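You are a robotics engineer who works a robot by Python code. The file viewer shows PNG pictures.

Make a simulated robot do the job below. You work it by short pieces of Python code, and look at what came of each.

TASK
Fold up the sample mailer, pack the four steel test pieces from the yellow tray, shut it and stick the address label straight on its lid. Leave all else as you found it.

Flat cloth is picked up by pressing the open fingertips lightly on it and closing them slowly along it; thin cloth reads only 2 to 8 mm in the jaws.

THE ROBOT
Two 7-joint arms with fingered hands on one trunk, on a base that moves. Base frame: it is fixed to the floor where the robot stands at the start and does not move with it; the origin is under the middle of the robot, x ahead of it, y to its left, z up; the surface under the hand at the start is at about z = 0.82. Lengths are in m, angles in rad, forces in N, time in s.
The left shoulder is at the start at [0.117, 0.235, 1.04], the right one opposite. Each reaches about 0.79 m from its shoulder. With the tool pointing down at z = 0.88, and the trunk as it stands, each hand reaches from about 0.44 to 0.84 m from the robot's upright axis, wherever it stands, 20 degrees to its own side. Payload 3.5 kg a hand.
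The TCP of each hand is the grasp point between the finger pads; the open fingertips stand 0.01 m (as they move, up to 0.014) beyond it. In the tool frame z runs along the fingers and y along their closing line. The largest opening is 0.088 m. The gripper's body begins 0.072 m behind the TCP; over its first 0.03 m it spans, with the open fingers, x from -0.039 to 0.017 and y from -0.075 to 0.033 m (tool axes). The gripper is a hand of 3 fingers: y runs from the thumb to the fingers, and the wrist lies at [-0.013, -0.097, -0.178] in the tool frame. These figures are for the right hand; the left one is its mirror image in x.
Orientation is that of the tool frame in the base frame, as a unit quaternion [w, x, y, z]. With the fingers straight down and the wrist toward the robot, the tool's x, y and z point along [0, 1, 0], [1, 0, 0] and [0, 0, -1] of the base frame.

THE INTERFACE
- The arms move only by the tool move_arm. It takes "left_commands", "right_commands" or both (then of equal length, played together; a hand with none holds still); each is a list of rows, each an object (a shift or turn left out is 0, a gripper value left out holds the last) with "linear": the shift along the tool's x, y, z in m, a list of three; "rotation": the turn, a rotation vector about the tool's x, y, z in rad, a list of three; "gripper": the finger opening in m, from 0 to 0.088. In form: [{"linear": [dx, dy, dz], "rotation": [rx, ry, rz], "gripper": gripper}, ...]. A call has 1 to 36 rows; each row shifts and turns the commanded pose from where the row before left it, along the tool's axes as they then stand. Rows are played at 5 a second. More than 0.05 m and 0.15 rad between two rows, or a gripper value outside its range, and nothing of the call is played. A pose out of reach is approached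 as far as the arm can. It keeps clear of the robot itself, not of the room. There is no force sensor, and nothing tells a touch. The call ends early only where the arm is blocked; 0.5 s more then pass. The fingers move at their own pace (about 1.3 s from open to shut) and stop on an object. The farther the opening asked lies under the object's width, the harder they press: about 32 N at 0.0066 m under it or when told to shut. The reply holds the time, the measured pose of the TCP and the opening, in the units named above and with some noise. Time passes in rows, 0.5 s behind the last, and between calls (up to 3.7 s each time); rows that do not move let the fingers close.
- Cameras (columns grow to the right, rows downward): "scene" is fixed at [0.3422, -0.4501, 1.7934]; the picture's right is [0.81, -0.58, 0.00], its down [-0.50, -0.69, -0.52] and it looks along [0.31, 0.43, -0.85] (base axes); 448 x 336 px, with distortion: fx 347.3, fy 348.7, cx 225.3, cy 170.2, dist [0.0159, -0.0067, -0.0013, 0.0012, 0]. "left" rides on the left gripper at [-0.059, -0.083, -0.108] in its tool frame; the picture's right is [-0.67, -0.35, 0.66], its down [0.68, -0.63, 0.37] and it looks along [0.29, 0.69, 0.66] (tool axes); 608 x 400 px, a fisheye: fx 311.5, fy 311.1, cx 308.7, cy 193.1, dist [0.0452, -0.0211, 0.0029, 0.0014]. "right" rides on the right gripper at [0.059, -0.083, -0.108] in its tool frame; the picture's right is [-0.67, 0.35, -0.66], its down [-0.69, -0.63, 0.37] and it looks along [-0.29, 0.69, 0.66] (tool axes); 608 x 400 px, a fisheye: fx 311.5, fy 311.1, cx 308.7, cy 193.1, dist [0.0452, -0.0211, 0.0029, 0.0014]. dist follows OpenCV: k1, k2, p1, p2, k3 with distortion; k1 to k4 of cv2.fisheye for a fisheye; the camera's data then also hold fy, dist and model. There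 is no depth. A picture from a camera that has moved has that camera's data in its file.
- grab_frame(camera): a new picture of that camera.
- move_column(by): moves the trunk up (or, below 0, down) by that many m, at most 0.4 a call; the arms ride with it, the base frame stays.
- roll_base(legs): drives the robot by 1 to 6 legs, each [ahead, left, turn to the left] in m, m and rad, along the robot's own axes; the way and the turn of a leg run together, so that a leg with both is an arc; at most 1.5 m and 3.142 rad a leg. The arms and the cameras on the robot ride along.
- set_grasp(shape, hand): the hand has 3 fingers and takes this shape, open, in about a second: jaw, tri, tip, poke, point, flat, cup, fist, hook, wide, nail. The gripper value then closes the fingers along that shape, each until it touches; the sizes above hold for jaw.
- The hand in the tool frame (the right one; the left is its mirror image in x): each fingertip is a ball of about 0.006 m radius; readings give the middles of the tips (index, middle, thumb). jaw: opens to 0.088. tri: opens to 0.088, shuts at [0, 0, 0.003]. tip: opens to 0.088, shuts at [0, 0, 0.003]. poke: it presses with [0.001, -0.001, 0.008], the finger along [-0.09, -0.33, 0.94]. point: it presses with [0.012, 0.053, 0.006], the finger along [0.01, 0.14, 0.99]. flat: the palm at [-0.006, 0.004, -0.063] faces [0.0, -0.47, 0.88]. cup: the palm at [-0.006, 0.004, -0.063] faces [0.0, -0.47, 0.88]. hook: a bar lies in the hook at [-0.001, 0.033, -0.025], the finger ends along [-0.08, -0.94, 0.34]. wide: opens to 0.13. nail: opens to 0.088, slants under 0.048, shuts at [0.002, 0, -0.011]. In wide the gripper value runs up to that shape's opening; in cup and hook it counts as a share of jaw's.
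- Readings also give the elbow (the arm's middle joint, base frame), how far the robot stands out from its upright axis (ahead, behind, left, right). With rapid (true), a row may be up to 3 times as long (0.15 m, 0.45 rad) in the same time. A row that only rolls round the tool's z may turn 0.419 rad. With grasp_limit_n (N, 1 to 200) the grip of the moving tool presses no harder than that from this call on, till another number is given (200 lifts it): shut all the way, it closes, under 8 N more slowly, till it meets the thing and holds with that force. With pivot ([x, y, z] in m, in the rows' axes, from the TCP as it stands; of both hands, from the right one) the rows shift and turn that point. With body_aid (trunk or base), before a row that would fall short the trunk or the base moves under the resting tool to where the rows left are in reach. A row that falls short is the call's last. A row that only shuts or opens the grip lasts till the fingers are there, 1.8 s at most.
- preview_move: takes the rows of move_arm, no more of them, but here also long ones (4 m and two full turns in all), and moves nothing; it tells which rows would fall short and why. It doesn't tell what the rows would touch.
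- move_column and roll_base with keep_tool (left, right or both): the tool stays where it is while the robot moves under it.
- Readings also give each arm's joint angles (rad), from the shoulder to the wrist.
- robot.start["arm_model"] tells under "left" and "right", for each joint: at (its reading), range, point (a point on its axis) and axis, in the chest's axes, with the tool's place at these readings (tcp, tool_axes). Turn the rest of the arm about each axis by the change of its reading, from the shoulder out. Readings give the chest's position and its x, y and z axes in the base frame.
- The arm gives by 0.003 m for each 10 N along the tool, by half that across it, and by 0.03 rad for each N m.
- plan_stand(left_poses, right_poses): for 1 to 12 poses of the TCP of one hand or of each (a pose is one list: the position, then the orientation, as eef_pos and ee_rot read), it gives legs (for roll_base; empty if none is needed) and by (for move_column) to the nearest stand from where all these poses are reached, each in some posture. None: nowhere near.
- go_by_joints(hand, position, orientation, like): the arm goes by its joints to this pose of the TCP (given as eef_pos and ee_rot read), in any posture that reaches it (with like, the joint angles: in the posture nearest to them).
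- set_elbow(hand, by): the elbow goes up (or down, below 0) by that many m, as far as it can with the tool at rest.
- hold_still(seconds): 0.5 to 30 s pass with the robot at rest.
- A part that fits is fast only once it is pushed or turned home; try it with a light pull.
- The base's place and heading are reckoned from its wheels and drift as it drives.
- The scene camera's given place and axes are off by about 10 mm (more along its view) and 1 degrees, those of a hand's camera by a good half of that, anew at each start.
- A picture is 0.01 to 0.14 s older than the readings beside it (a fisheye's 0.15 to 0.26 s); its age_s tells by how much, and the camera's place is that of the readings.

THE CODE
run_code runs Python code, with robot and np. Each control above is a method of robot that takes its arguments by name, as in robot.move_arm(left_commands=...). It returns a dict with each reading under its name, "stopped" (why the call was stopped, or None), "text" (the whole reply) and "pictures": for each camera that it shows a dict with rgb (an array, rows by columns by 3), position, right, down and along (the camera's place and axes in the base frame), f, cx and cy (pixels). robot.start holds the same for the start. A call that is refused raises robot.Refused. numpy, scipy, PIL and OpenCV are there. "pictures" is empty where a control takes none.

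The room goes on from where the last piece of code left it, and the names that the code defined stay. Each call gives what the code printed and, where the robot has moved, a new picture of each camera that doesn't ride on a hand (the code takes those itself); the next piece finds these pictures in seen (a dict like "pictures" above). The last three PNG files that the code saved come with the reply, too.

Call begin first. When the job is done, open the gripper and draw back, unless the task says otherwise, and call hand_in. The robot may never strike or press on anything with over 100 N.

Request:
begin()

```text
The code runs in /workdir/runs/start0.
t: 0.0
left_eef_pos: [0.4757, 0.2975, 1.0709]
left_ee_rot: [-0.001, 0.707, 0.707, -0.001]
left_gripper_width: 0.0877
left_shape: jaw
left_fingertips: [[-0.0056, 0.0496, 0.0019], [0.0093, 0.0502, 0.0027], [0.0, -0.0508, 0.0008]]
left_joint angles: [1.491, 1.689, -0.494, 2.107, 2.234, -1.937, 1.503]
left_elbow: [0.2163, 0.5109, 1.1206]
right_eef_pos: [0.5429, -0.1323, 1.1037]
right_ee_rot: [-0.001, 0.708, 0.707, -0.001]
right_gripper_width: 0.0876
right_shape: jaw
right_fingertips: [[0.0045, 0.0479, 0.0021], [-0.0089, 0.0494, 0.0032], [-0.0006, -0.0506, 0.0008]]
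right_joint angles: [2.403, 1.197, -1.466, 1.812, -2.077, 1.756, -2.536]
right_elbow: [0.3102, -0.3937, 1.2249]
trunk travel left (down, up): [-0.125, 0.33]
robot x, y, heading: [-0.0024, -0.0018, -0.004]
stands out: [0.608, 0.238, 0.576, 0.456]
chest position: [0.0595, -0.0001, 1.038]
chest axes: [[0.9585, -0.0002, -0.2852], [0.0, 1.0, -0.0007], [0.2852, 0.0006, 0.9585]]
at 0 s; pictures: scene
```

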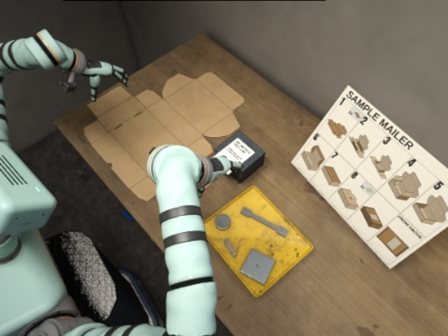

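```python
from PIL import Image
import cv2, json
print(robot.start.keys())
print(robot.start['arm_model'])
def save(p,name,s=1):
    im=Image.fromarray(p['rgb'])
    if s!=1: im=im.resize((int(im.width*s),int(im.height*s)),Image.LANCZOS)
    im.save(name)
for c,s in (('scene',3),('left',2),('right',2)):
    r=robot.grab_frame(camera=c)
    p=r['pictures'][c]
    print({k:v for k,v in p.items() if k!='rgb'})
    save(p,c+'.png',s)
print(r.keys())
```

```text
dict_keys(['stopped', 'text', 't', 'left_eef_pos', 'left_ee_rot', 'left_gripper_width', 'left_shape', 'left_fingertips', 'left_joint angles', 'left_elbow', 'right_eef_pos', 'right_ee_rot', 'right_gripper_width', 'right_shape', 'right_fingertips', 'right_joint angles', 'right_elbow', 'trunk travel left (down, up)', 'robot x, y, heading', 'stands out', 'chest position', 'chest axes', 'pictures', 'arm_model'])
{'left': {'at': [1.49138, 1.68913, -0.49358, 2.10749, 2.2342, -1.93766, 1.50343], 'range': [[-1.15192, 2.96706], [-0.40143, 2.56563], [-2.56563, 2.56563], [0.03491, 2.51327], [-2.86234, 2.86234], [-2.86234, 2.86234], [-3.00197, 3.00197]], 'point': [[0.0357, 0.1723, 0.0004], [0.0554, 0.2343, 0.0181], [0.0716, 0.3196, 0.0432], [0.1246, 0.5089, 0.1244], [0.1703, 0.4574, 0.1911], [0.2413, 0.3083, 0.2938], [0.2857, 0.3084, 0.2612]], 'axis': [[0.0013, -0.9552, -0.2961], [0.0757, -0.2952, 0.9524], [-0.1788, -0.9437, -0.2783], [0.828, 0.0085, -0.5606], [-0.3653, 0.7666, -0.5281], [-0.9145, -0.0591, -0.4003], [-0.806, -0.0009, 0.5919]], 'slides': [False, False, False, False, False, False, False], 'tcp': [0.3853, 0.2958, 0.1513], 'tool_axes': [[-0.001, 1.0, 0.0002], [0.9578, 0.0009, 0.2875], [0.2875, 0.0005, -0.9578]]}, 'right': {'at': [2.40314, 1.19799, -1.4652, 1.81113, -2.07607, 1.75632, -2.53579], 'range': [[-1.15192, 2.96706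], [-0.40143, 2.56563], [-2.56563, 2.56563], [0.03491, 2.51327], [-2.86234, 2.86234], [-2.86234, 2.86234], [-3.00197, 3.00197]], 'point': [[0.0357, -0.1737, 0.0002], [0.049, -0.2309, 0.0333], [0.0867, -0.2861, 0.0941], [0.1874, -0.3923, 0.2485], [0.2325, -0.3212, 0.2945], [0.297, -0.1452, 0.3457], [0.3413, -0.1451, 0.3132]], 'axis': [[-0.001, -0.9555, 0.2949], [0.7421, -0.1984, -0.6403], [0.4169, -0.6113, 0.6726], [-0.7932, 0.1166, 0.5977], [0.3317, 0.9058, 0.2636], [0.1115, 0.7129, -0.6924], [0.806, 0.0006, -0.592]], 'slides': [False, False, False, False, False, False, False], 'tcp': [0.4409, -0.1323, 0.2033], 'tool_axes': [[0.0004, 1.0, 0.0015], [0.9578, -0.0008, 0.2874], [0.2874, 0.0013, -0.9578]]}}
{'position': array([ 0.3422, -0.4501,  1.7934]), 'right': array([ 0.8112, -0.5847,  0.    ]), 'down': array([-0.4978, -0.6906, -0.5247]), 'along': array([ 0.3068,  0.4256, -0.8513]), 'f': 347.3, 'cx': 225.3, 'cy': 170.2, 'fy': 348.7, 'dist': array([ 0.0159, -0.0067, -0.0013,  0.0012,  0.    ]), 'model': 'radial', 'age_s': 0.04}
{'position': array([0.3921, 0.2385, 1.1795]), 'right': array([-0.349 , -0.6716, -0.6536]), 'down': array([-0.6316,  0.6838, -0.3653]), 'along': array([ 0.6923,  0.2853, -0.6628]), 'f': 311.5, 'cx': 308.7, 'cy': 193.1, 'fy': 311.1, 'dist': array([ 0.0452, -0.0211,  0.0029,  0.0014]), 'model': 'fisheye', 'age_s': 0.18}
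{'position': array([ 0.4611, -0.0713,  1.2115]), 'right': array([ 0.3491, -0.6706,  0.6545]), 'down': array([-0.6309, -0.6846, -0.365 ]), 'along': array([ 0.6929, -0.2855, -0.662 ]), 'f': 311.5, 'cx': 308.7, 'cy': 193.1, 'fy': 311.1, 'dist': array([ 0.0452, -0.0211,  0.0029,  0.0014]), 'model': 'fisheye', 'age_s': 0.198}
dict_keys(['stopped', 'text', 'taken', 'pictures'])
at 0 s; pictures: scene.png, left.png, right.png
```

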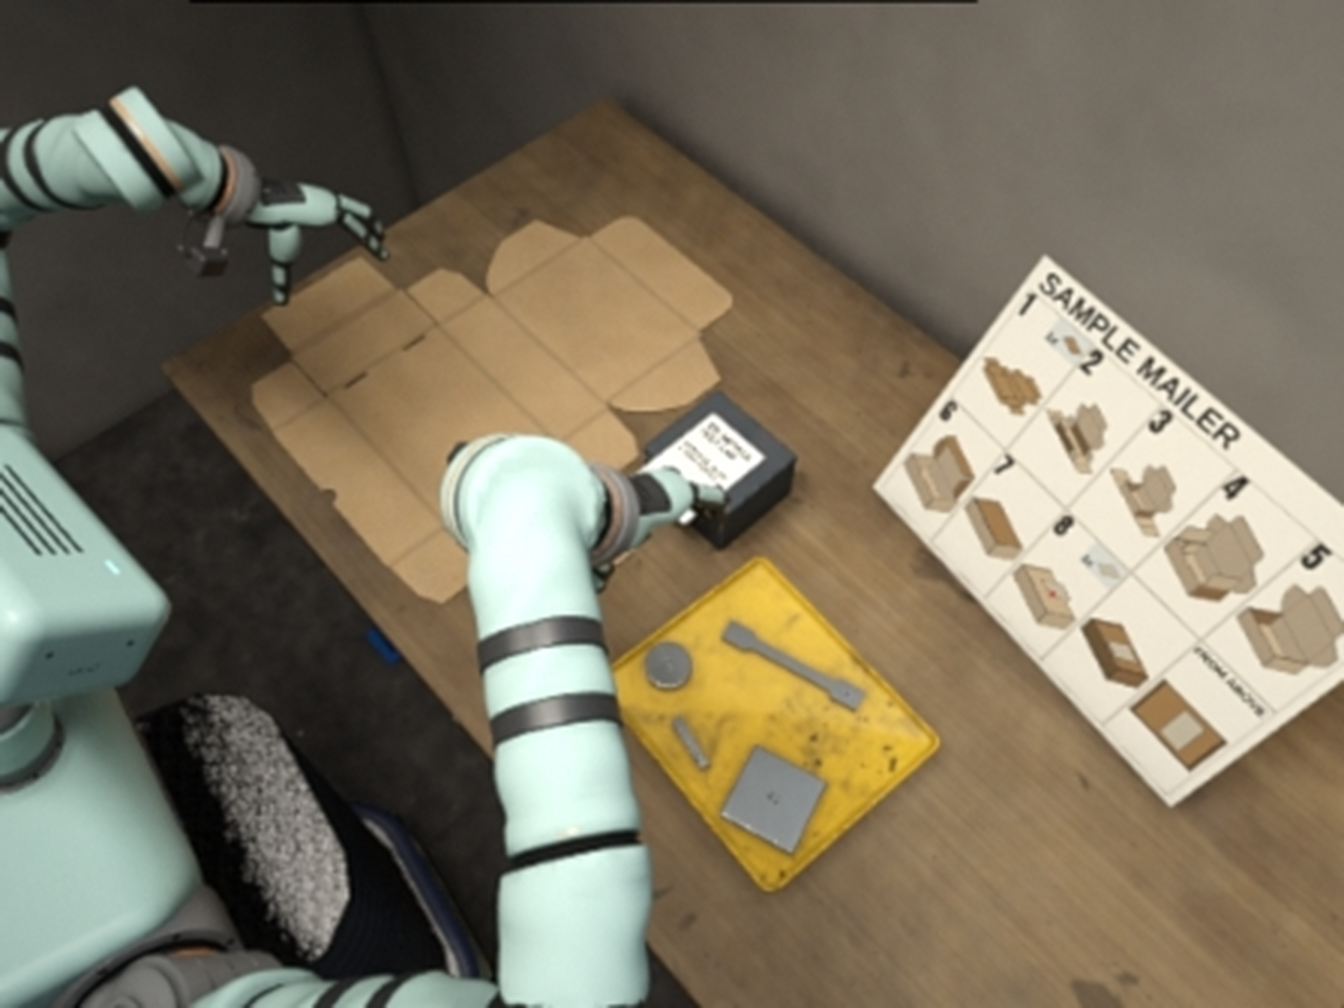

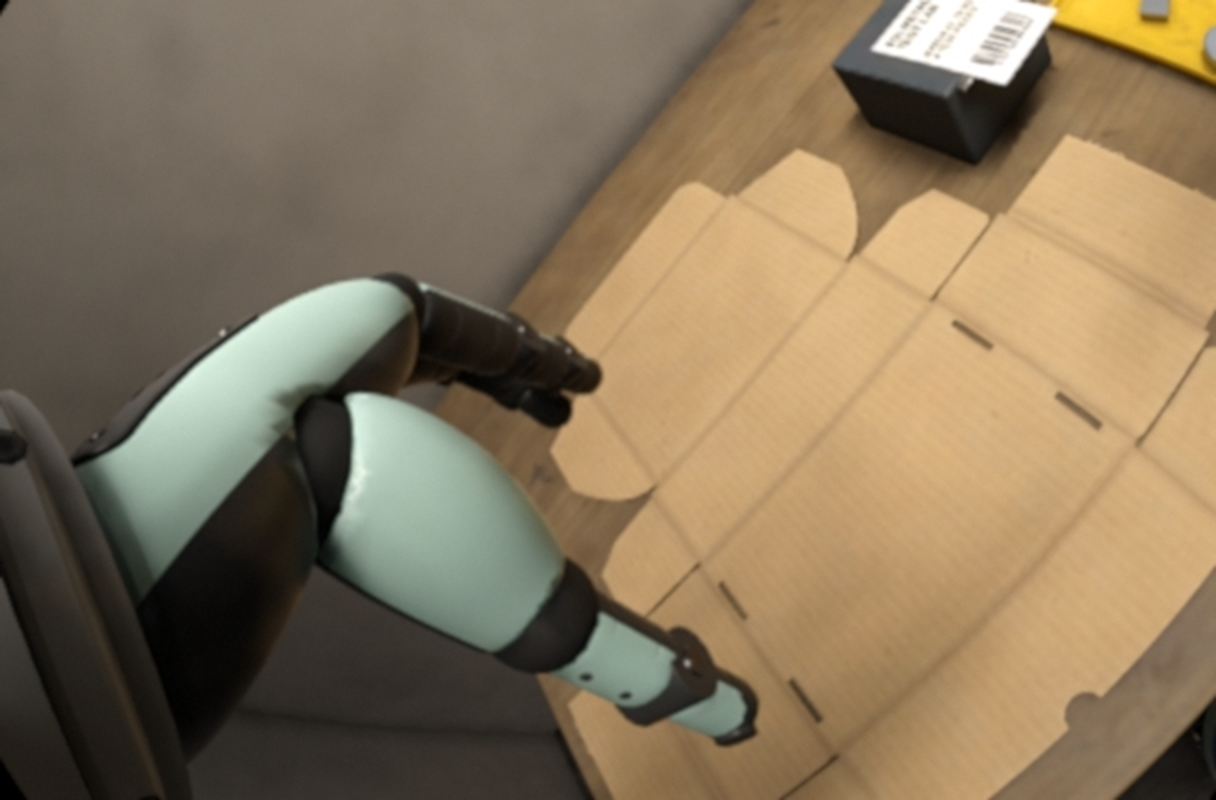

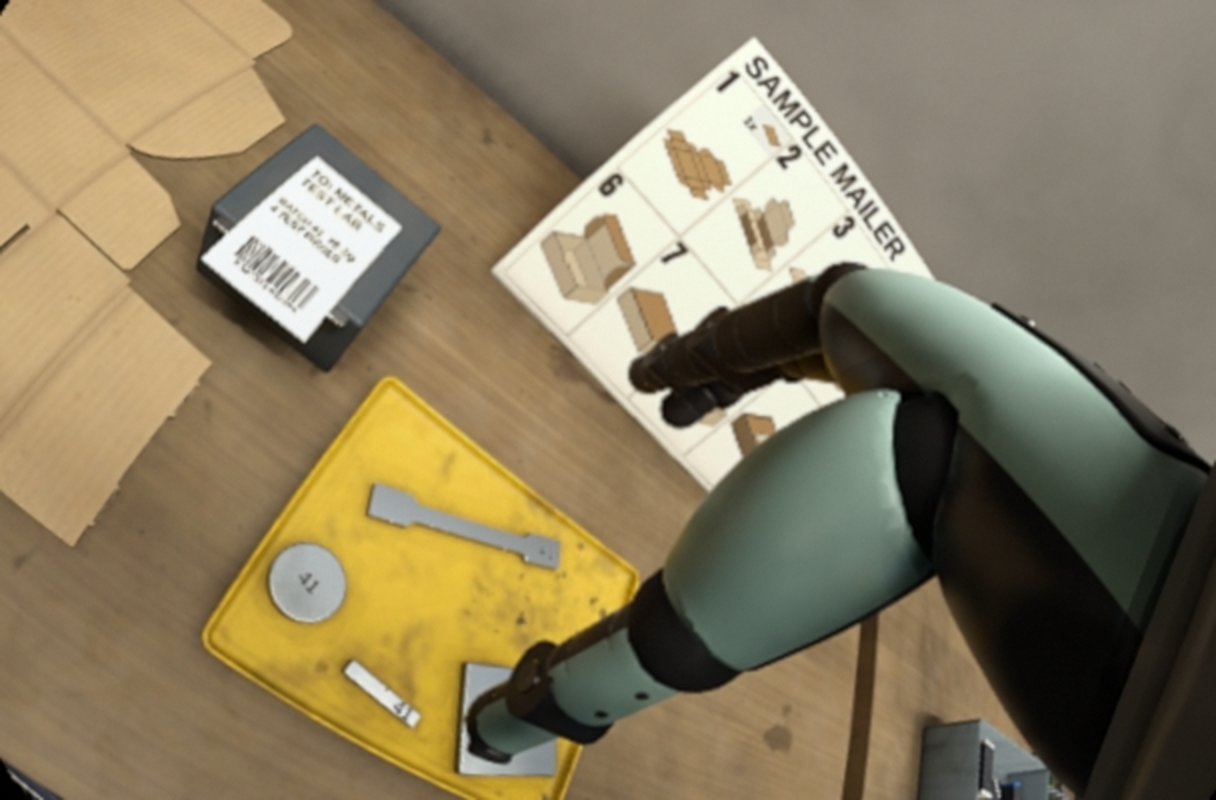

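```python
lib = r'''
import numpy as np, cv2
from PIL import Image, ImageDraw
from scipy.spatial.transform import Rotation as Rot, Slerp
np.set_printoptions(precision=4,suppress=True,linewidth=160)
A=np.array
def q2R(q): return Rot.from_quat([q[1],q[2],q[3],q[0]]).as_matrix()
def R2q(R):
    q=Rot.from_matrix(R).as_quat(); return [float(q[3]),float(q[0]),float(q[1]),float(q[2])]
def rv(v): return Rot.from_rotvec(v).as_matrix()
def Rx(d): return rv([np.radians(d),0,0])
def Ry(d): return rv([0,np.radians(d),0])
def Rz(d): return rv([0,0,np.radians(d)])
RD=A([[0,1,0],[1,0,0],[0,0,-1.]])
def unit(v): v=A(v,float); return v/np.linalg.norm(v)
def camR(p): return np.stack([p['right'],p['down'],p['along']],1)
def proj(p,P):
    P=A(P,float); sh=P.shape[:-1]
    c=(P.reshape(-1,3)-p['position'])@camR(p)
    d=p['dist']
    if p['model']=='fisheye':
        r=np.hypot(c[:,0],c[:,1]); th=np.arctan2(r,c[:,2])
        td=th*(1+d[0]*th**2+d[1]*th**4+d[2]*th**6+d[3]*th**8)
        x=c[:,0]/np.maximum(r,1e-9)*td; y=c[:,1]/np.maximum(r,1e-9)*td
    else:
        a=c[:,0]/c[:,2]; b=c[:,1]/c[:,2]; r2=a*a+b*b
        k=1+d[0]*r2+d[1]*r2*r2+d[4]*r2**3
        x=a*k+2*d[2]*a*b+d[3]*(r2+2*a*a); y=b*k+d[2]*(r2+2*b*b)+2*d[3]*a*b
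    return np.stack([x*p['f']+p['cx'],y*p['fy']+p['cy']],-1).reshape(sh+(2,))
def ray(p,uv):
    K=A([[p['f'],0,p['cx']],[0,p['fy'],p['cy']],[0,0,1.]])
    if p['model']=='fisheye':
        x=(uv[0]-p['cx'])/p['f']; y=(uv[1]-p['cy'])/p['fy']; td=np.hypot(x,y); th=td; d=p['dist']
        for i in range(30): th=td/(1+d[0]*th**2+d[1]*th**4+d[2]*th**6+d[3]*th**8)
        v=A([x/max(td,1e-9)*np.sin(th),y/max(td,1e-9)*np.sin(th),np.cos(th)])
    else:
        n=cv2.undistortPoints(A([[uv]],float),K,A(p['dist']))[0,0]; v=unit([n[0],n[1],1])
    return camR(p)@v
def onz(p,uv,z):
    v=ray(p,uv); return p['position']+v*(z-p['position'][2])/v[2]
def tri(obs):
    M=np.zeros((3,3)); b=np.zeros(3)
    for p,uv in obs:
        v=ray(p,uv); Q=np.eye(3)-np.outer(v,v); M+=Q; b+=Q@p['position']
    X=np.linalg.solve(M,b)
    return X,[float(np.round(np.linalg.norm(proj(p,X)-A(uv)),1)) for p,uv in obs]
def save(p,name,s=2,pts=None,crop=None,lines=None):
    im=Image.fromarray(p['rgb']); x0=y0=0
    if crop: im=im.crop(crop); x0,y0=crop[:2]
    im=im.resize((int(im.width*s),int(im.height*s)),Image.BICUBIC)
    d=ImageDraw.Draw(im)
    f=lambda P:(proj(p,P)-[x0,y0]+.5)*s-.5
    if pts is not None:
        for i,P in enumerate(pts):
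            u,v=f(P); d.ellipse([u-3,v-3,u+3,v+3],outline=(255,0,0)); d.text((u+4,v),str(i),fill=(255,0,0))
    if lines is not None:
        for L in lines:
            L=A(L,float)
            for a,b in zip(L[:-1],L[1:]):
                d.line([tuple(x) for x in f(np.linspace(a,b,12))],fill=(0,255,255))
    if name: im.save(name)
    return im
def ortho(p,name,z,xr,yr,res=0.0005,grid=0.05,lines=None):
    xs=np.arange(xr[1],xr[0],-res); ys=np.arange(yr[1],yr[0],-res)
    X,Y=np.meshgrid(xs,ys,indexing='ij')
    uv=proj(p,np.stack([X,Y,np.full_like(X,z)],-1)).astype(np.float32)
    o=cv2.remap(p['rgb'],uv[...,0],uv[...,1],cv2.INTER_CUBIC)
    im=Image.fromarray(o); d=ImageDraw.Draw(im)
    if grid:
        for x in np.arange(np.ceil(xr[0]/grid)*grid,xr[1],grid):
            v=(xr[1]-x)/res; d.text((2,v-10),'%.2f'%x,fill=(0,255,255))
            for y in np.arange(np.ceil(yr[0]/grid)*grid,yr[1],grid):
                u=(yr[1]-y)/res; d.line([u-4,v,u+4,v],fill=(0,0,255)); d.line([u,v-4,u,v+4],fill=(0,0,255))
        for y in np.arange(np.ceil(yr[0]/grid)*grid,yr[1],grid):
            d.text(((yr[1]-y)/res+2,2),'%.2f'%y,fill=(0,255,255))
    if lines is not None:
        for L in lines: d.line([((yr[1]-P[1])/res,(xr[1]-P[0])/res) for P in L],fill=(0,255,0))
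    if name: im.save(name)
    return im
'''
open('lib.py','w').write(lib); exec(lib)
S=dict(robot.start)
def upd(r):
    for k,v in r.items():
        if k not in('pictures','text'): S[k]=v
    if r.get('stopped'): print('STOPPED:',r['stopped'])
    return r
def pose(h): return A(S[h+'_eef_pos'],float),q2R(S[h+'_ee_rot'])
def grab(c): return robot.grab_frame(camera=c)['pictures'][c]
P0={c:grab(c) for c in('scene','left','right')}
ortho(P0['scene'],'a.png',0.82,(0.3,1.05),(-0.55,0.5),0.001)
ortho(P0['left'],'b.png',0.82,(0.35,0.95),(-0.2,0.5),0.0007)
ortho(P0['right'],'c.png',0.82,(0.35,0.95),(-0.5,0.2),0.0007)
```

```text
at 0 s; pictures: a.png, b.png, c.png
```

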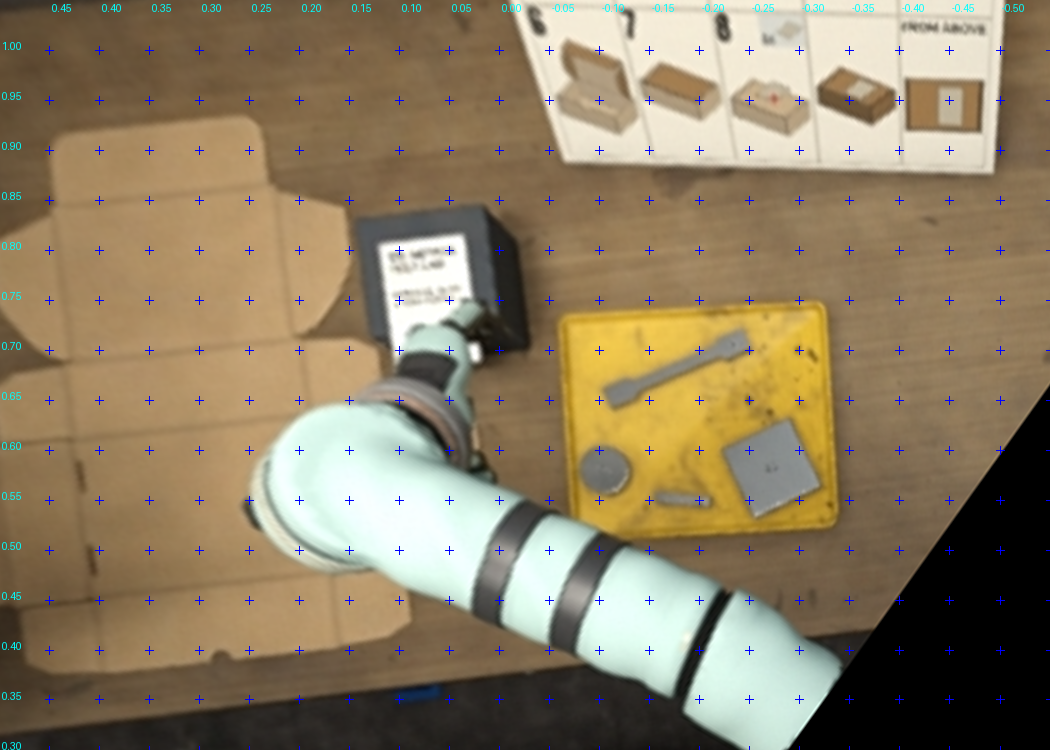

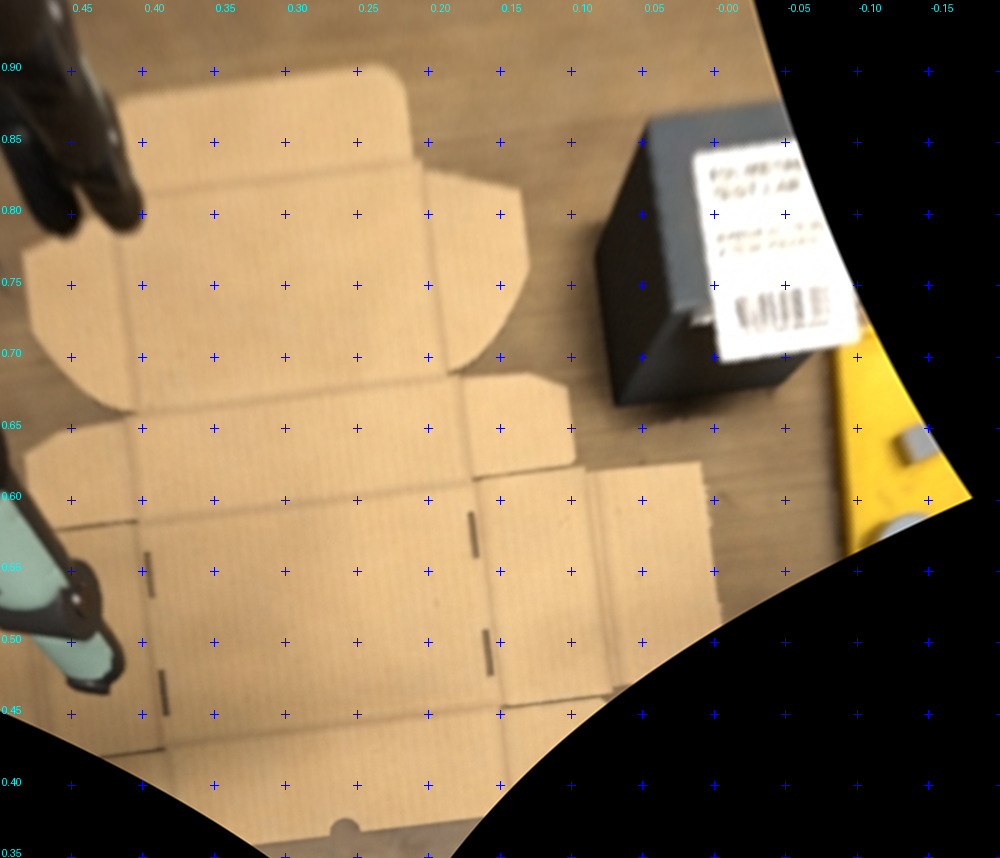

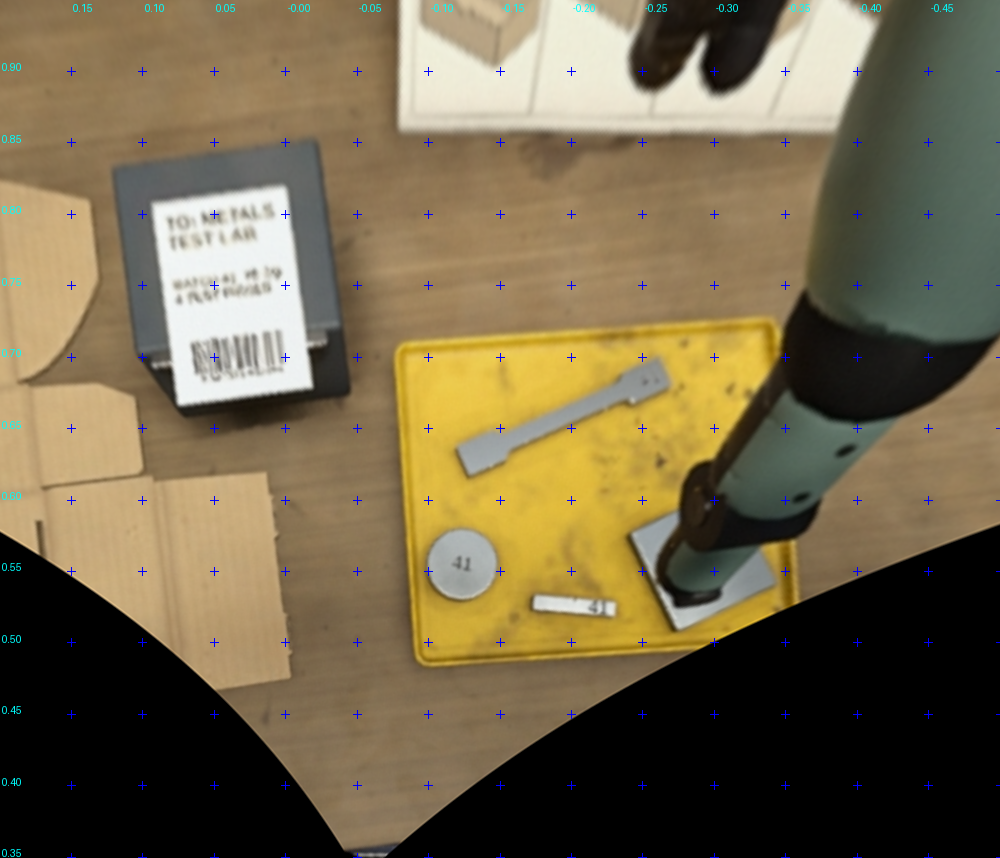

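```python
lib2=r'''
CMD={h:pose(h) for h in('left','right')}
def sync(h=None):
    for k in ([h] if h else ['left','right']): CMD[k]=pose(k)
def interp(p0,R0,p1,R1,n):
    w=Rot.from_matrix(R0.T@R1).as_rotvec()
    return [(p0+(p1-p0)*(i/n),R0@rv(w*i/n)) for i in range(1,n+1)]
def nsteps(p0,R0,p1,R1,v,w):
    return max(1,int(np.ceil(np.linalg.norm(p1-p0)/v-1e-9)),int(np.ceil(np.linalg.norm(Rot.from_matrix(R0.T@R1).as_rotvec())/w-1e-9)))
def torows(start,poses,grips=None):
    p,R=start; rows=[]
    for i,(p1,R1) in enumerate(poses):
        r={'linear':[float(x) for x in R.T@(p1-p)],'rotation':[float(x) for x in Rot.from_matrix(R.T@R1).as_rotvec()]}
        if grips is not None and grips[i] is not None: r['gripper']=float(grips[i])
        rows.append(r); p,R=p1,R1
    return rows
def expand(wps,v=0.03,w=0.12,start=None):
    # wps: list of dict hand->(p,R[,g]); returns per hand poses, grips
    hs=sorted({h for x in wps for h in x}); cur={h:(start or CMD)[h] for h in hs}
    out={h:[] for h in hs}; gr={h:[] for h in hs}
    for x in wps:
        tg={h:((cur[h][0] if h not in x or x[h][0] is None else A(x[h][0],float)),(cur[h][1] if h not in x or len(x[h])<2 or x[h][1] is None else x[h][1])) for h in hs}
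        n=max(nsteps(*cur[h],*tg[h],v,w) for h in hs)
        for h in hs:
            out[h]+=interp(*cur[h],*tg[h],n); g=x[h][2] if h in x and len(x[h])>2 else None
            gr[h]+=[g]+[None]*(n-1); cur[h]=tg[h]
    return out,gr
def report(hs):
    for h in hs:
        p,R=pose(h); c,Rc=CMD[h]
        print(h,'at',p,'err mm',np.round((p-c)*1000,1),'rot err',np.round(np.degrees(Rot.from_matrix(R@Rc.T).as_rotvec()),1),'grip',S[h+'_gripper_width'],'t',S['t'])
def run(wps,v=0.03,w=0.12,quiet=False,**kw):
    out,gr=expand(wps,v,w); hs=list(out); n=len(out[hs[0]])
    for i in range(0,n,36):
        args={h+'_commands':torows(CMD[h],out[h][i:i+36],gr[h][i:i+36]) for h in hs}
        r=upd(robot.move_arm(**args,**kw)); globals()['LAST']=r
        for h in hs: CMD[h]=out[h][i:i+36][-1]
        if r['stopped']:
            print(r['text'][:600]); report(hs)
            for h in hs: sync(h)
            return False
    if not quiet: report(hs)
    return True
def go(h,p=None,R=None,g=None,**kw): return run([{h:(p,R,g)}],**kw)
def prev(wps,v=0.045,w=0.14):
    out,gr=expand(wps,v,w); hs=list(out); n=len(out[hs[0]])
    idx=sorted(set(np.round(np.linspace(0,n-1,min(n,36))).astype(int)))
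    r=robot.preview_move(**{h+'_commands':torows(CMD[h],[out[h][i] for i in idx]) for h in hs})
    print(len(idx),'rows:',r['text']); return r
CAMP={'left':A([-0.059,-0.083,-0.108]),'right':A([0.059,-0.083,-0.108])}
'''
open('lib2.py','w').write(lib2); exec(lib2)
CAMR={h:pose(h)[1].T@camR(P0[h]) for h in('left','right')}
CAMP={h:pose(h)[1].T@(P0[h]['position']-pose(h)[0]) for h in('left','right')}
print(CAMR,CAMP)
R1=Rz(-15)@RD
p1=A([0.74,-0.36,1.08])
prev([{'right':(p1,R1)}])
```

```text
{'left': array([[-0.6716,  0.6838,  0.2853],
       [-0.3471, -0.6306,  0.6942],
       [ 0.6546,  0.3671,  0.6608]]), 'right': array([[-0.6701, -0.6855, -0.2845],
       [ 0.3482, -0.6289,  0.6952],
       [-0.6555,  0.3668,  0.66  ]])} {'left': array([-0.059 , -0.0839, -0.1084]), 'right': array([ 0.0609, -0.0822, -0.1076])}
7 rows: right hand would fall short: row 7 (row 7: joint 7 at its end (1 is at the shoulder); short by 0.031 m and 0.017 rad; another posture of the arm reaches the last pose; with body_aid the robot looks for a place from which the rows are in reach)
right fingertips at the last pose, as now bent (base frame): [[0.789, -0.367, 1.081], [0.786, -0.381, 1.08], [0.692, -0.346, 1.081]]
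at 0 s; pictures: scene
```

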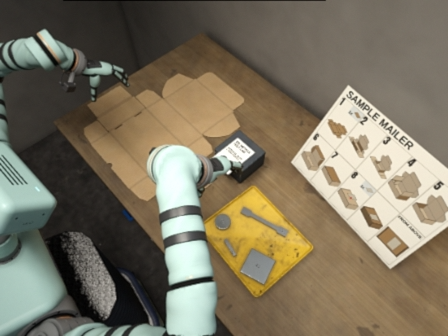

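```python
sc=P0['scene'];pr=P0['right'];pl=P0['left']
print('board TL',tri([(sc,(1045/3,256/3)),(pr,(754/2,38/2))]))
print('board BL',tri([(sc,(874/3,487/3)),(pr,(492/2,271/2))]))
print('label near-left',tri([(pl,(1004/2,85/2)),(pr,(202/2,259/2))]))
print('label near-right',tri([(pl,(1056/2,10/2)),(pr,(305/2,342/2))]))
print('label far-left',tri([(pl,(872/2,49/2)),(pr,(318/2,156/2))]))
print('disp far-left',tri([(pl,(835/2,67/2)),(pr,(316/2,124/2))]))
print('blank corner',tri([(pl,(1066/2,134/2)),(pr,(211/2,361/2))]))
print('blank hinge',tri([(pl,(851/2,258/2)),(pr,(131/2,148/2))]))
print('blank hinge2',tri([(pl,(934/2,299/2)),(pr,(60/2,212/2))]))
lib3=r'''
from scipy.optimize import least_squares
AM=robot.start['arm_model']
def chest(): return A(S['chest position'],float),A(S['chest axes'],float).T
def fk(h,q,ch=None,full=False):
    m=AM[h]; R=np.eye(3); t=np.zeros(3); pts=[]
    for i in range(7):
        pt=A(m['point'][i]); pts.append(R@pt+t)
        Ri=rv(unit(m['axis'][i])*(q[i]-m['at'][i])); t=t+R@(pt-Ri@pt); R=R@Ri
    cp,cR=ch or chest()
    p=cp+cR@(R@A(m['tcp'])+t); Rt=cR@R@A(m['tool_axes']).T
    if full: return p,Rt,[cp+cR@x for x in pts]
    return p,Rt
def ik(h,p,R,q0=None,ch=None,wq=0.003):
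    q0=A(S[h+'_joint angles'] if q0 is None else q0,float); rg=A(AM[h]['range']); ch=ch or chest()
    def f(q):
        a,b=fk(h,q,ch); return np.r_[a-p,0.2*Rot.from_matrix(b@R.T).as_rotvec(),wq*(q-q0)]
    s=least_squares(f,np.clip(q0,rg[:,0]+.021,rg[:,1]-.021),bounds=(rg[:,0]+.02,rg[:,1]-.02),max_nfev=60)
    return s.x,np.linalg.norm(s.fun[:6])
'''
open('lib3.py','w').write(lib3); exec(lib3)
for h in('left','right'): print(fk(h,S[h+'_joint angles'],full=True),pose(h))
rng=np.random.default_rng(0)
for h in('right',):
    rg=A(AM[h]['range'])
    for i in range(14):
        q,e=ik(h,A([0.6,-0.15,0.95]),RD,rng.uniform(rg[:,0],rg[:,1]),wq=1e-4)
        if e<0.002: print(np.round(q,2),fk(h,q,full=True)[2][3])
```

```text
board TL (array([ 1.0391, -0.0767,  1.0814]), [2.2, 3.3])
board BL (array([ 0.8838, -0.0738,  0.8103]), [3.8, 6.8])
label near-left (array([0.6298, 0.047 , 0.8958]), [2.1, 2.3])
label near-right (array([ 0.6409, -0.0284,  0.8949]), [2.2, 2.6])
label far-left (array([0.7429, 0.0615, 0.8959]), [0.9, 1.0])
disp far-left (array([0.7653, 0.0855, 0.8914]), [0.4, 0.5])
blank corner (array([0.6201, 0.014 , 0.8256]), [1.6, 1.8])
blank hinge (array([0.685 , 0.1828, 0.8204]), [1.1, 1.1])
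blank hinge2 (array([0.6108, 0.1674, 0.8208]), [1.1, 1.1])
(array([0.4721, 0.2957, 1.0727]), array([[-0.001 ,  1.    ,  0.0018],
       [ 1.    ,  0.001 , -0.0006],
       [-0.0007,  0.0018, -1.    ]]), [array([0.0938, 0.1722, 1.0281]), array([0.1178, 0.2342, 1.0394]), array([0.1405, 0.3195, 1.0587]), array([0.2144, 0.5089, 1.1213]), array([0.2773, 0.4574, 1.1722]), array([0.3748, 0.3084, 1.2504]), array([0.408 , 0.3085, 1.2065])]) (array([0.4757, 0.2975, 1.0709]), array([[ 0.    ,  1.    , -0.0028],
       [ 1.    ,  0.    ,  0.    ],
       [ 0.    , -0.0028, -1.    ]]))
(array([ 0.5401, -0.1321,  1.1067]), array([[-0.0005,  1.    ,  0.0025],
       [ 1.    ,  0.0005, -0.0013],
       [-0.0014,  0.0025, -1.    ]]), [array([ 0.0938, -0.1738,  1.0281]), array([ 0.116 , -0.231 ,  1.0561]), array([ 0.1695, -0.2861,  1.1037]), array([ 0.3102, -0.3921,  1.223 ]), array([ 0.3665, -0.3208,  1.254 ]), array([ 0.4428, -0.1447,  1.2843]), array([ 0.476 , -0.1447,  1.2405])]) (array([ 0.5429, -0.1323,  1.1037]), array([[ 0.0014,  1.    , -0.0028],
       [ 1.    , -0.0014,  0.    ],
       [-0.    , -0.0028, -1.    ]]))
[ 2.75 -0.34  2.55  1.83 -1.17 -1.03 -0.66] [ 0.2705 -0.0039  1.184 ]
[ 2.75 -0.34  2.55  1.83 -1.17 -1.03 -0.66] [ 0.2705 -0.0039  1.184 ]
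[ 1.84  1.14 -1.24  1.85 -2.43  1.63 -2.44] [ 0.3577 -0.4095  1.1062]
[ 2.16  1.16 -1.67  1.85 -2.2   1.33 -2.25] [ 0.3428 -0.3977  1.1683]
[ 2.51  1.07 -2.15  1.85 -1.93  0.99 -2.08] [ 0.324  -0.3612  1.233 ]
[ 1.38 -0.29  0.52  1.83  0.47 -2.59  0.75] [ 0.345  -0.0952  0.8977]
[ 1.75  1.11 -1.12  1.85  1.68 -1.71  1.68] [ 0.3617 -0.4094  1.0875]
[ 1.29  0.6  -0.3   1.83  1.64 -2.58  1.76] [ 0.3827 -0.3298  0.9275]
at 0 s; pictures: none, as the robot has not moved
```

```python
R1=Rz(-5)@Ry(-10)@RD
p1=A([0.74,-0.33,1.0])
prev([{'right':(p1,R1)}])
go('right',p1,R1)
pb=grab('right'); save(pb,'a.png',2.5)
print(S['right_joint angles'])
```

```text
7 rows: every row is in reach
right fingertips at the last pose, as now bent (base frame): [[0.789, -0.328, 1.009], [0.789, -0.342, 1.008], [0.691, -0.325, 0.993]]
right at [ 0.741  -0.329   1.0035] err mm [1.  1.  3.5] rot err [-0.1 -0.1  0.1] grip 0.0877 t 3.1
[1.953, 1.229, -1.464, 1.227, -2.065, 1.121, -2.806]
at 3 s; pictures: scene, a.png
```

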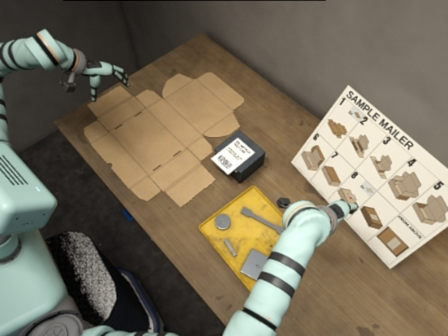

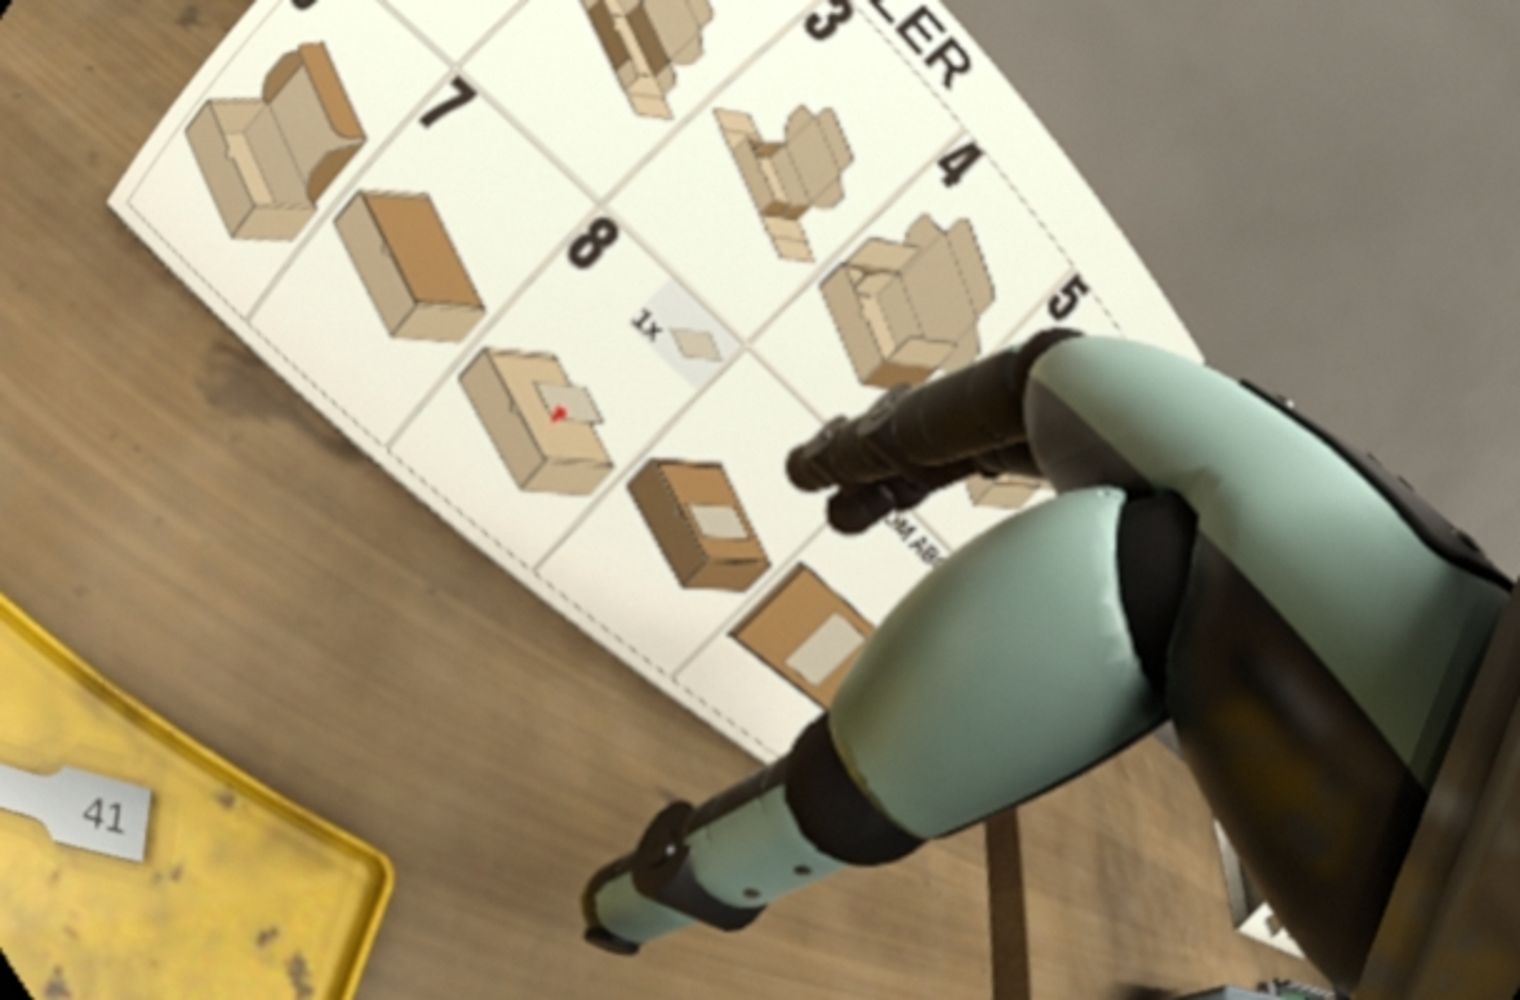

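```python
def plane(p,name,O,U,V,ur,vr,res):
    us=np.arange(*ur,res); vs=np.arange(vr[1],vr[0],-res)
    Uu,Vv=np.meshgrid(us,vs)
    uv=proj(p,A(O)+Uu[...,None]*A(U)+Vv[...,None]*A(V)).astype(np.float32)
    im=Image.fromarray(cv2.remap(p['rgb'],uv[...,0],uv[...,1],cv2.INTER_CUBIC))
    if name: im.save(name)
    return im
O=[0.875,-0.07,0.82];U=[0,-1,0];V=unit([0.16,0,0.265])
go('right',[0.82,-0.26,1.08],Rz(0)@Ry(-25)@RD)
pb1=grab('right'); plane(pb1,'a.png',O,U,V,(-0.01,0.3),(0,0.3),0.00025)
go('right',[0.81,-0.47,1.08],Rz(-8)@Ry(-25)@RD)
pb2=grab('right'); plane(pb2,'b.png',O,U,V,(0.15,0.46),(0,0.3),0.00025)
```

```text
right at [ 0.8208 -0.2598  1.0836] err mm [0.8 0.2 3.6] rot err [-0.  -0.2  0. ] grip 0.0877 t 4.7
right at [ 0.8194 -0.3601  1.082 ] err mm [  9.4 109.9   2. ] rot err [ 0.  -0.3  4.1] grip 0.0878 t 6.2
at 6 s; pictures: scene, a.png, b.png
```

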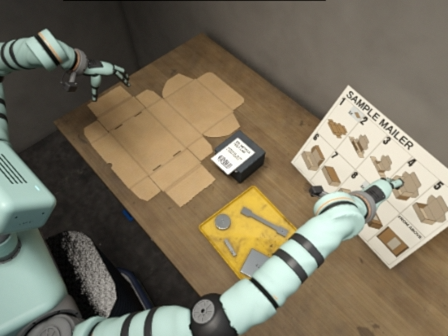

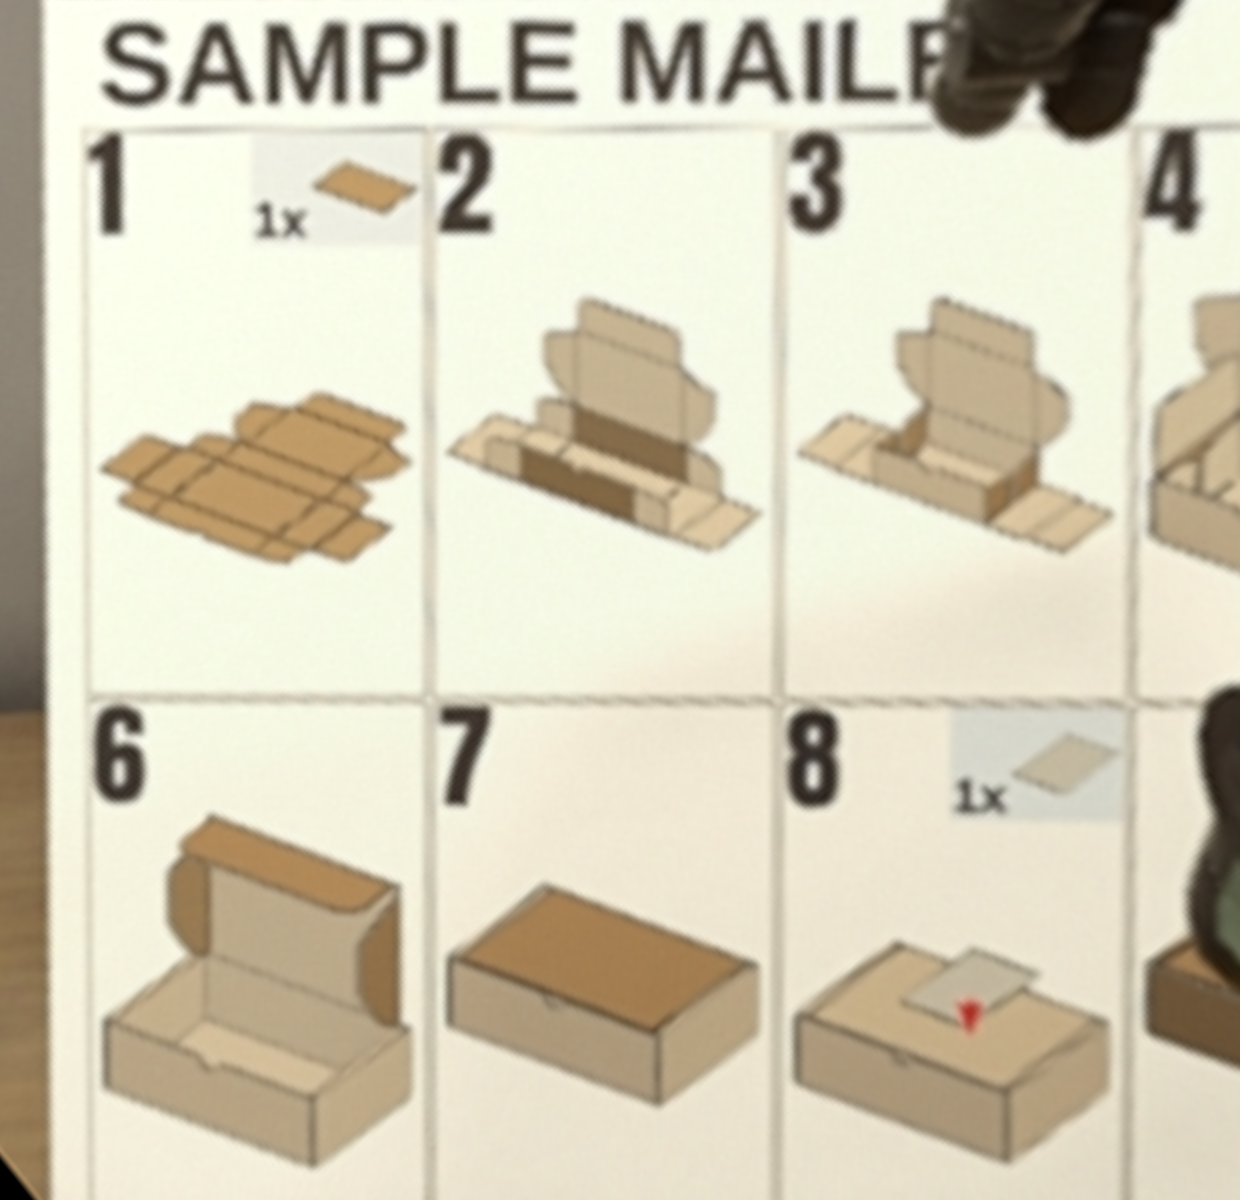

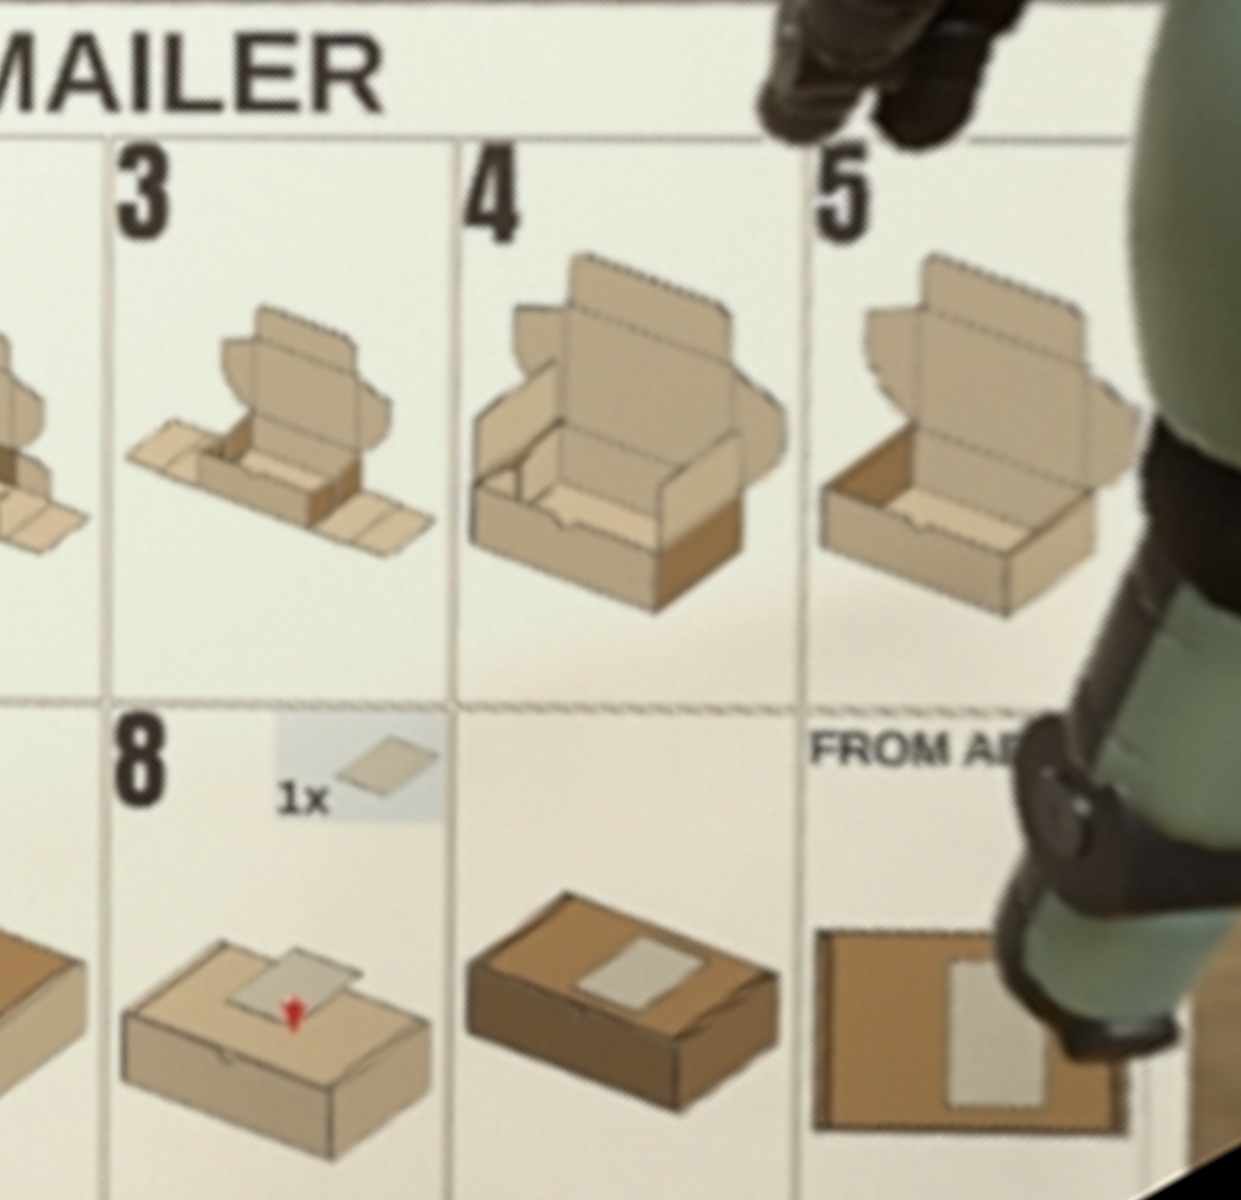

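```python
print(LAST['text']); print([k for k in LAST if k not in S])
sync('right')
go('right',[0.6,-0.1,1.08],Rz(30)@RD)
print(LAST['text'])
```

```text
t: 6.2
left_eef_pos: [0.478, 0.2969, 1.0691]
left_ee_rot: [-0.001, 0.707, 0.707, -0.002]
left_gripper_width: 0.0877
left_shape: jaw
left_fingertips: [[-0.0056, 0.0496, 0.0019], [0.0093, 0.0502, 0.0027], [0.0, -0.0508, 0.0008]]
left_joint angles: [1.47, 1.686, -0.485, 2.11, 2.224, -1.93, 1.501]
left_elbow: [0.2141, 0.5096, 1.1244]
right_eef_pos: [0.8194, -0.3601, 1.082]
right_ee_rot: [0.16, 0.713, 0.666, 0.15]
right_gripper_width: 0.0878
right_shape: jaw
right_fingertips: [[0.0045, 0.0479, 0.0021], [-0.0089, 0.0494, 0.0032], [-0.0006, -0.0506, 0.0008]]
right_joint angles: [2.124, 1.044, -1.775, 0.756, -1.606, 0.719, -2.998]
right_elbow: [0.3619, -0.3703, 1.163]
right hand out of reach, approached as far as the arm can: row 4 (row 4: joint 7 at its end (1 is at the shoulder); short by 0.005 m and 0.0 rad)
right joints allow a turn about the tool's z of: [0.873, 0.0]
trunk travel left (down, up): [-0.125, 0.33]
robot x, y, heading: [-0.0023, -0.0018, -0.004]
stands out: [0.874, 0.236, 0.576, 0.441]
chest position: [0.0608, 0.0005, 1.0425]
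chest axes: [[0.9592, -0.0002, -0.2827], [0.0, 1.0, -0.0004], [0.2827, 0.0004, 0.9592]]
[]
right at [ 0.5946 -0.0993  1.08  ] err mm [-5.4  0.7  0. ] rot err [-0.1  0.2 -0. ] grip 0.0878 t 9.6
t: 9.6
left_eef_pos: [0.4756, 0.2977, 1.0701]
left_ee_rot: [-0.001, 0.706, 0.708, -0.002]
left_gripper_width: 0.0877
left_shape: jaw
left_fingertips: [[-0.0056, 0.0496, 0.0019], [0.0093, 0.0502, 0.0027], [0.0, -0.0508, 0.0008]]
left_joint angles: [1.468, 1.684, -0.485, 2.11, 2.224, -1.929, 1.501]
left_elbow: [0.2141, 0.5096, 1.1244]
right_eef_pos: [0.5946, -0.0993, 1.08]
right_ee_rot: [-0.001, 0.5, 0.866, -0.002]
right_gripper_width: 0.0878
right_shape: jaw
right_fingertips: [[0.0045, 0.0479, 0.0021], [-0.0089, 0.0494, 0.0032], [-0.0006, -0.0506, 0.0008]]
right_joint angles: [2.452, 1.112, -1.747, 1.593, -1.559, 1.19, -3.009]
right_elbow: [0.3172, -0.3696, 1.2358]
right joints allow a turn about the tool's z of: [2.269, 0.0]
trunk travel left (down, up): [-0.129, 0.326]
robot x, y, heading: [-0.0024, -0.0018, -0.004]
stands out: [0.658, 0.237, 0.576, 0.443]
chest position: [0.0581, 0.0011, 1.042]
chest axes: [[0.9599, -0.0002, -0.2805], [0.0, 1.0, -0.0007], [0.2805, 0.0007, 0.9599]]
at 10 s; pictures: scene
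```

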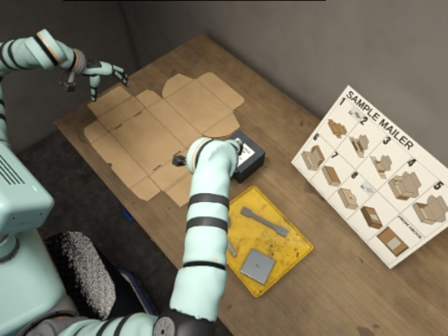

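```python
lib2=open('lib2.py').read().replace("""        if r['stopped']:
            print(r['text'][:600]); report(hs)""","""        bad=[l for l in r['text'].split('\\n') if ': [' not in l and not l.startswith(('t:','left_','right_'))]
        if bad: print('NOTE',bad)
        if r['stopped'] or any(('out of reach' in l or 'block' in l or 'short' in l) for l in bad):
            report(hs)""").replace("CMD={h:pose(h) for h in('left','right')}","").replace("CAMP={'left':A([-0.059,-0.083,-0.108]),'right':A([0.059,-0.083,-0.108])}","")
open('lib2.py','w').write(lib2); exec(lib2)
def still(s=0.5): return upd(robot.hold_still(seconds=s))
for i in range(6):
    still(); print(S['t'],S['left_eef_pos'],S['right_eef_pos'],S['right_ee_rot'],S['chest position'])
r=robot.grab_frame(camera='right'); print(r['text']); print(r['taken'])
r=robot.go_by_joints(hand='right',position=[0.58,0.0,1.08],orientation=R2q(Rz(60)@RD),like=[1.75,1.11,-1.12,1.85,1.68,-1.71,1.68]); upd(r); print(r['text'])
CMD['right']=(A([0.58,0.0,1.08]),Rz(60)@RD)
p=grab('right'); save(p,'a.png',2)
```

```text
10.1 [0.4756, 0.2977, 1.0702] [0.5946, -0.0994, 1.0801] [-0.001, 0.5, 0.866, -0.002] [0.058, 0.0012, 1.042]
10.6 [0.4756, 0.2977, 1.0702] [0.5946, -0.0994, 1.0801] [-0.001, 0.5, 0.866, -0.002] [0.058, 0.0011, 1.042]
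11.1 [0.4756, 0.2977, 1.0702] [0.5946, -0.0994, 1.0801] [-0.001, 0.5, 0.866, -0.002] [0.058, 0.0011, 1.042]
11.7 [0.4756, 0.2977, 1.0702] [0.5946, -0.0994, 1.0801] [-0.001, 0.5, 0.866, -0.002] [0.058, 0.0011, 1.042]
12.2 [0.4756, 0.2977, 1.0702] [0.5946, -0.0994, 1.0801] [-0.001, 0.5, 0.866, -0.002] [0.058, 0.0011, 1.042]
12.7 [0.4756, 0.2977, 1.0702] [0.5946, -0.0994, 1.0801] [-0.001, 0.5, 0.866, -0.002] [0.058, 0.0011, 1.042]
taken

t: 16.4
left_eef_pos: [0.4759, 0.2981, 1.0699]
left_ee_rot: [-0.001, 0.707, 0.707, -0.002]
left_gripper_width: 0.0877
left_shape: jaw
left_fingertips: [[-0.0056, 0.0496, 0.0019], [0.0093, 0.0502, 0.0027], [0.0, -0.0508, 0.0008]]
left_joint angles: [1.456, 1.684, -0.485, 2.114, 2.211, -1.918, 1.497]
left_elbow: [0.2131, 0.5082, 1.1264]
right_eef_pos: [0.5813, 0.0013, 1.0804]
right_ee_rot: [-0.002, 0.259, 0.966, -0.001]
right_gripper_width: 0.0878
right_shape: jaw
right_fingertips: [[0.0045, 0.0479, 0.0021], [-0.0089, 0.0494, 0.0032], [-0.0006, -0.0506, 0.0008]]
right_joint angles: [1.887, 0.705, -0.771, 1.372, 2.121, -1.789, 0.62]
right_elbow: [0.4059, -0.2963, 1.1108]
trunk travel left (down, up): [-0.129, 0.326]
robot x, y, heading: [-0.0024, -0.0018, -0.004]
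stands out: [0.627, 0.236, 0.577, 0.371]
chest position: [0.0578, -0.0001, 1.0444]
chest axes: [[0.9609, -0.0003, -0.2771], [0.0, 1.0, -0.0011], [0.2771, 0.001, 0.9609]]
at 16 s; pictures: scene, a.png
```

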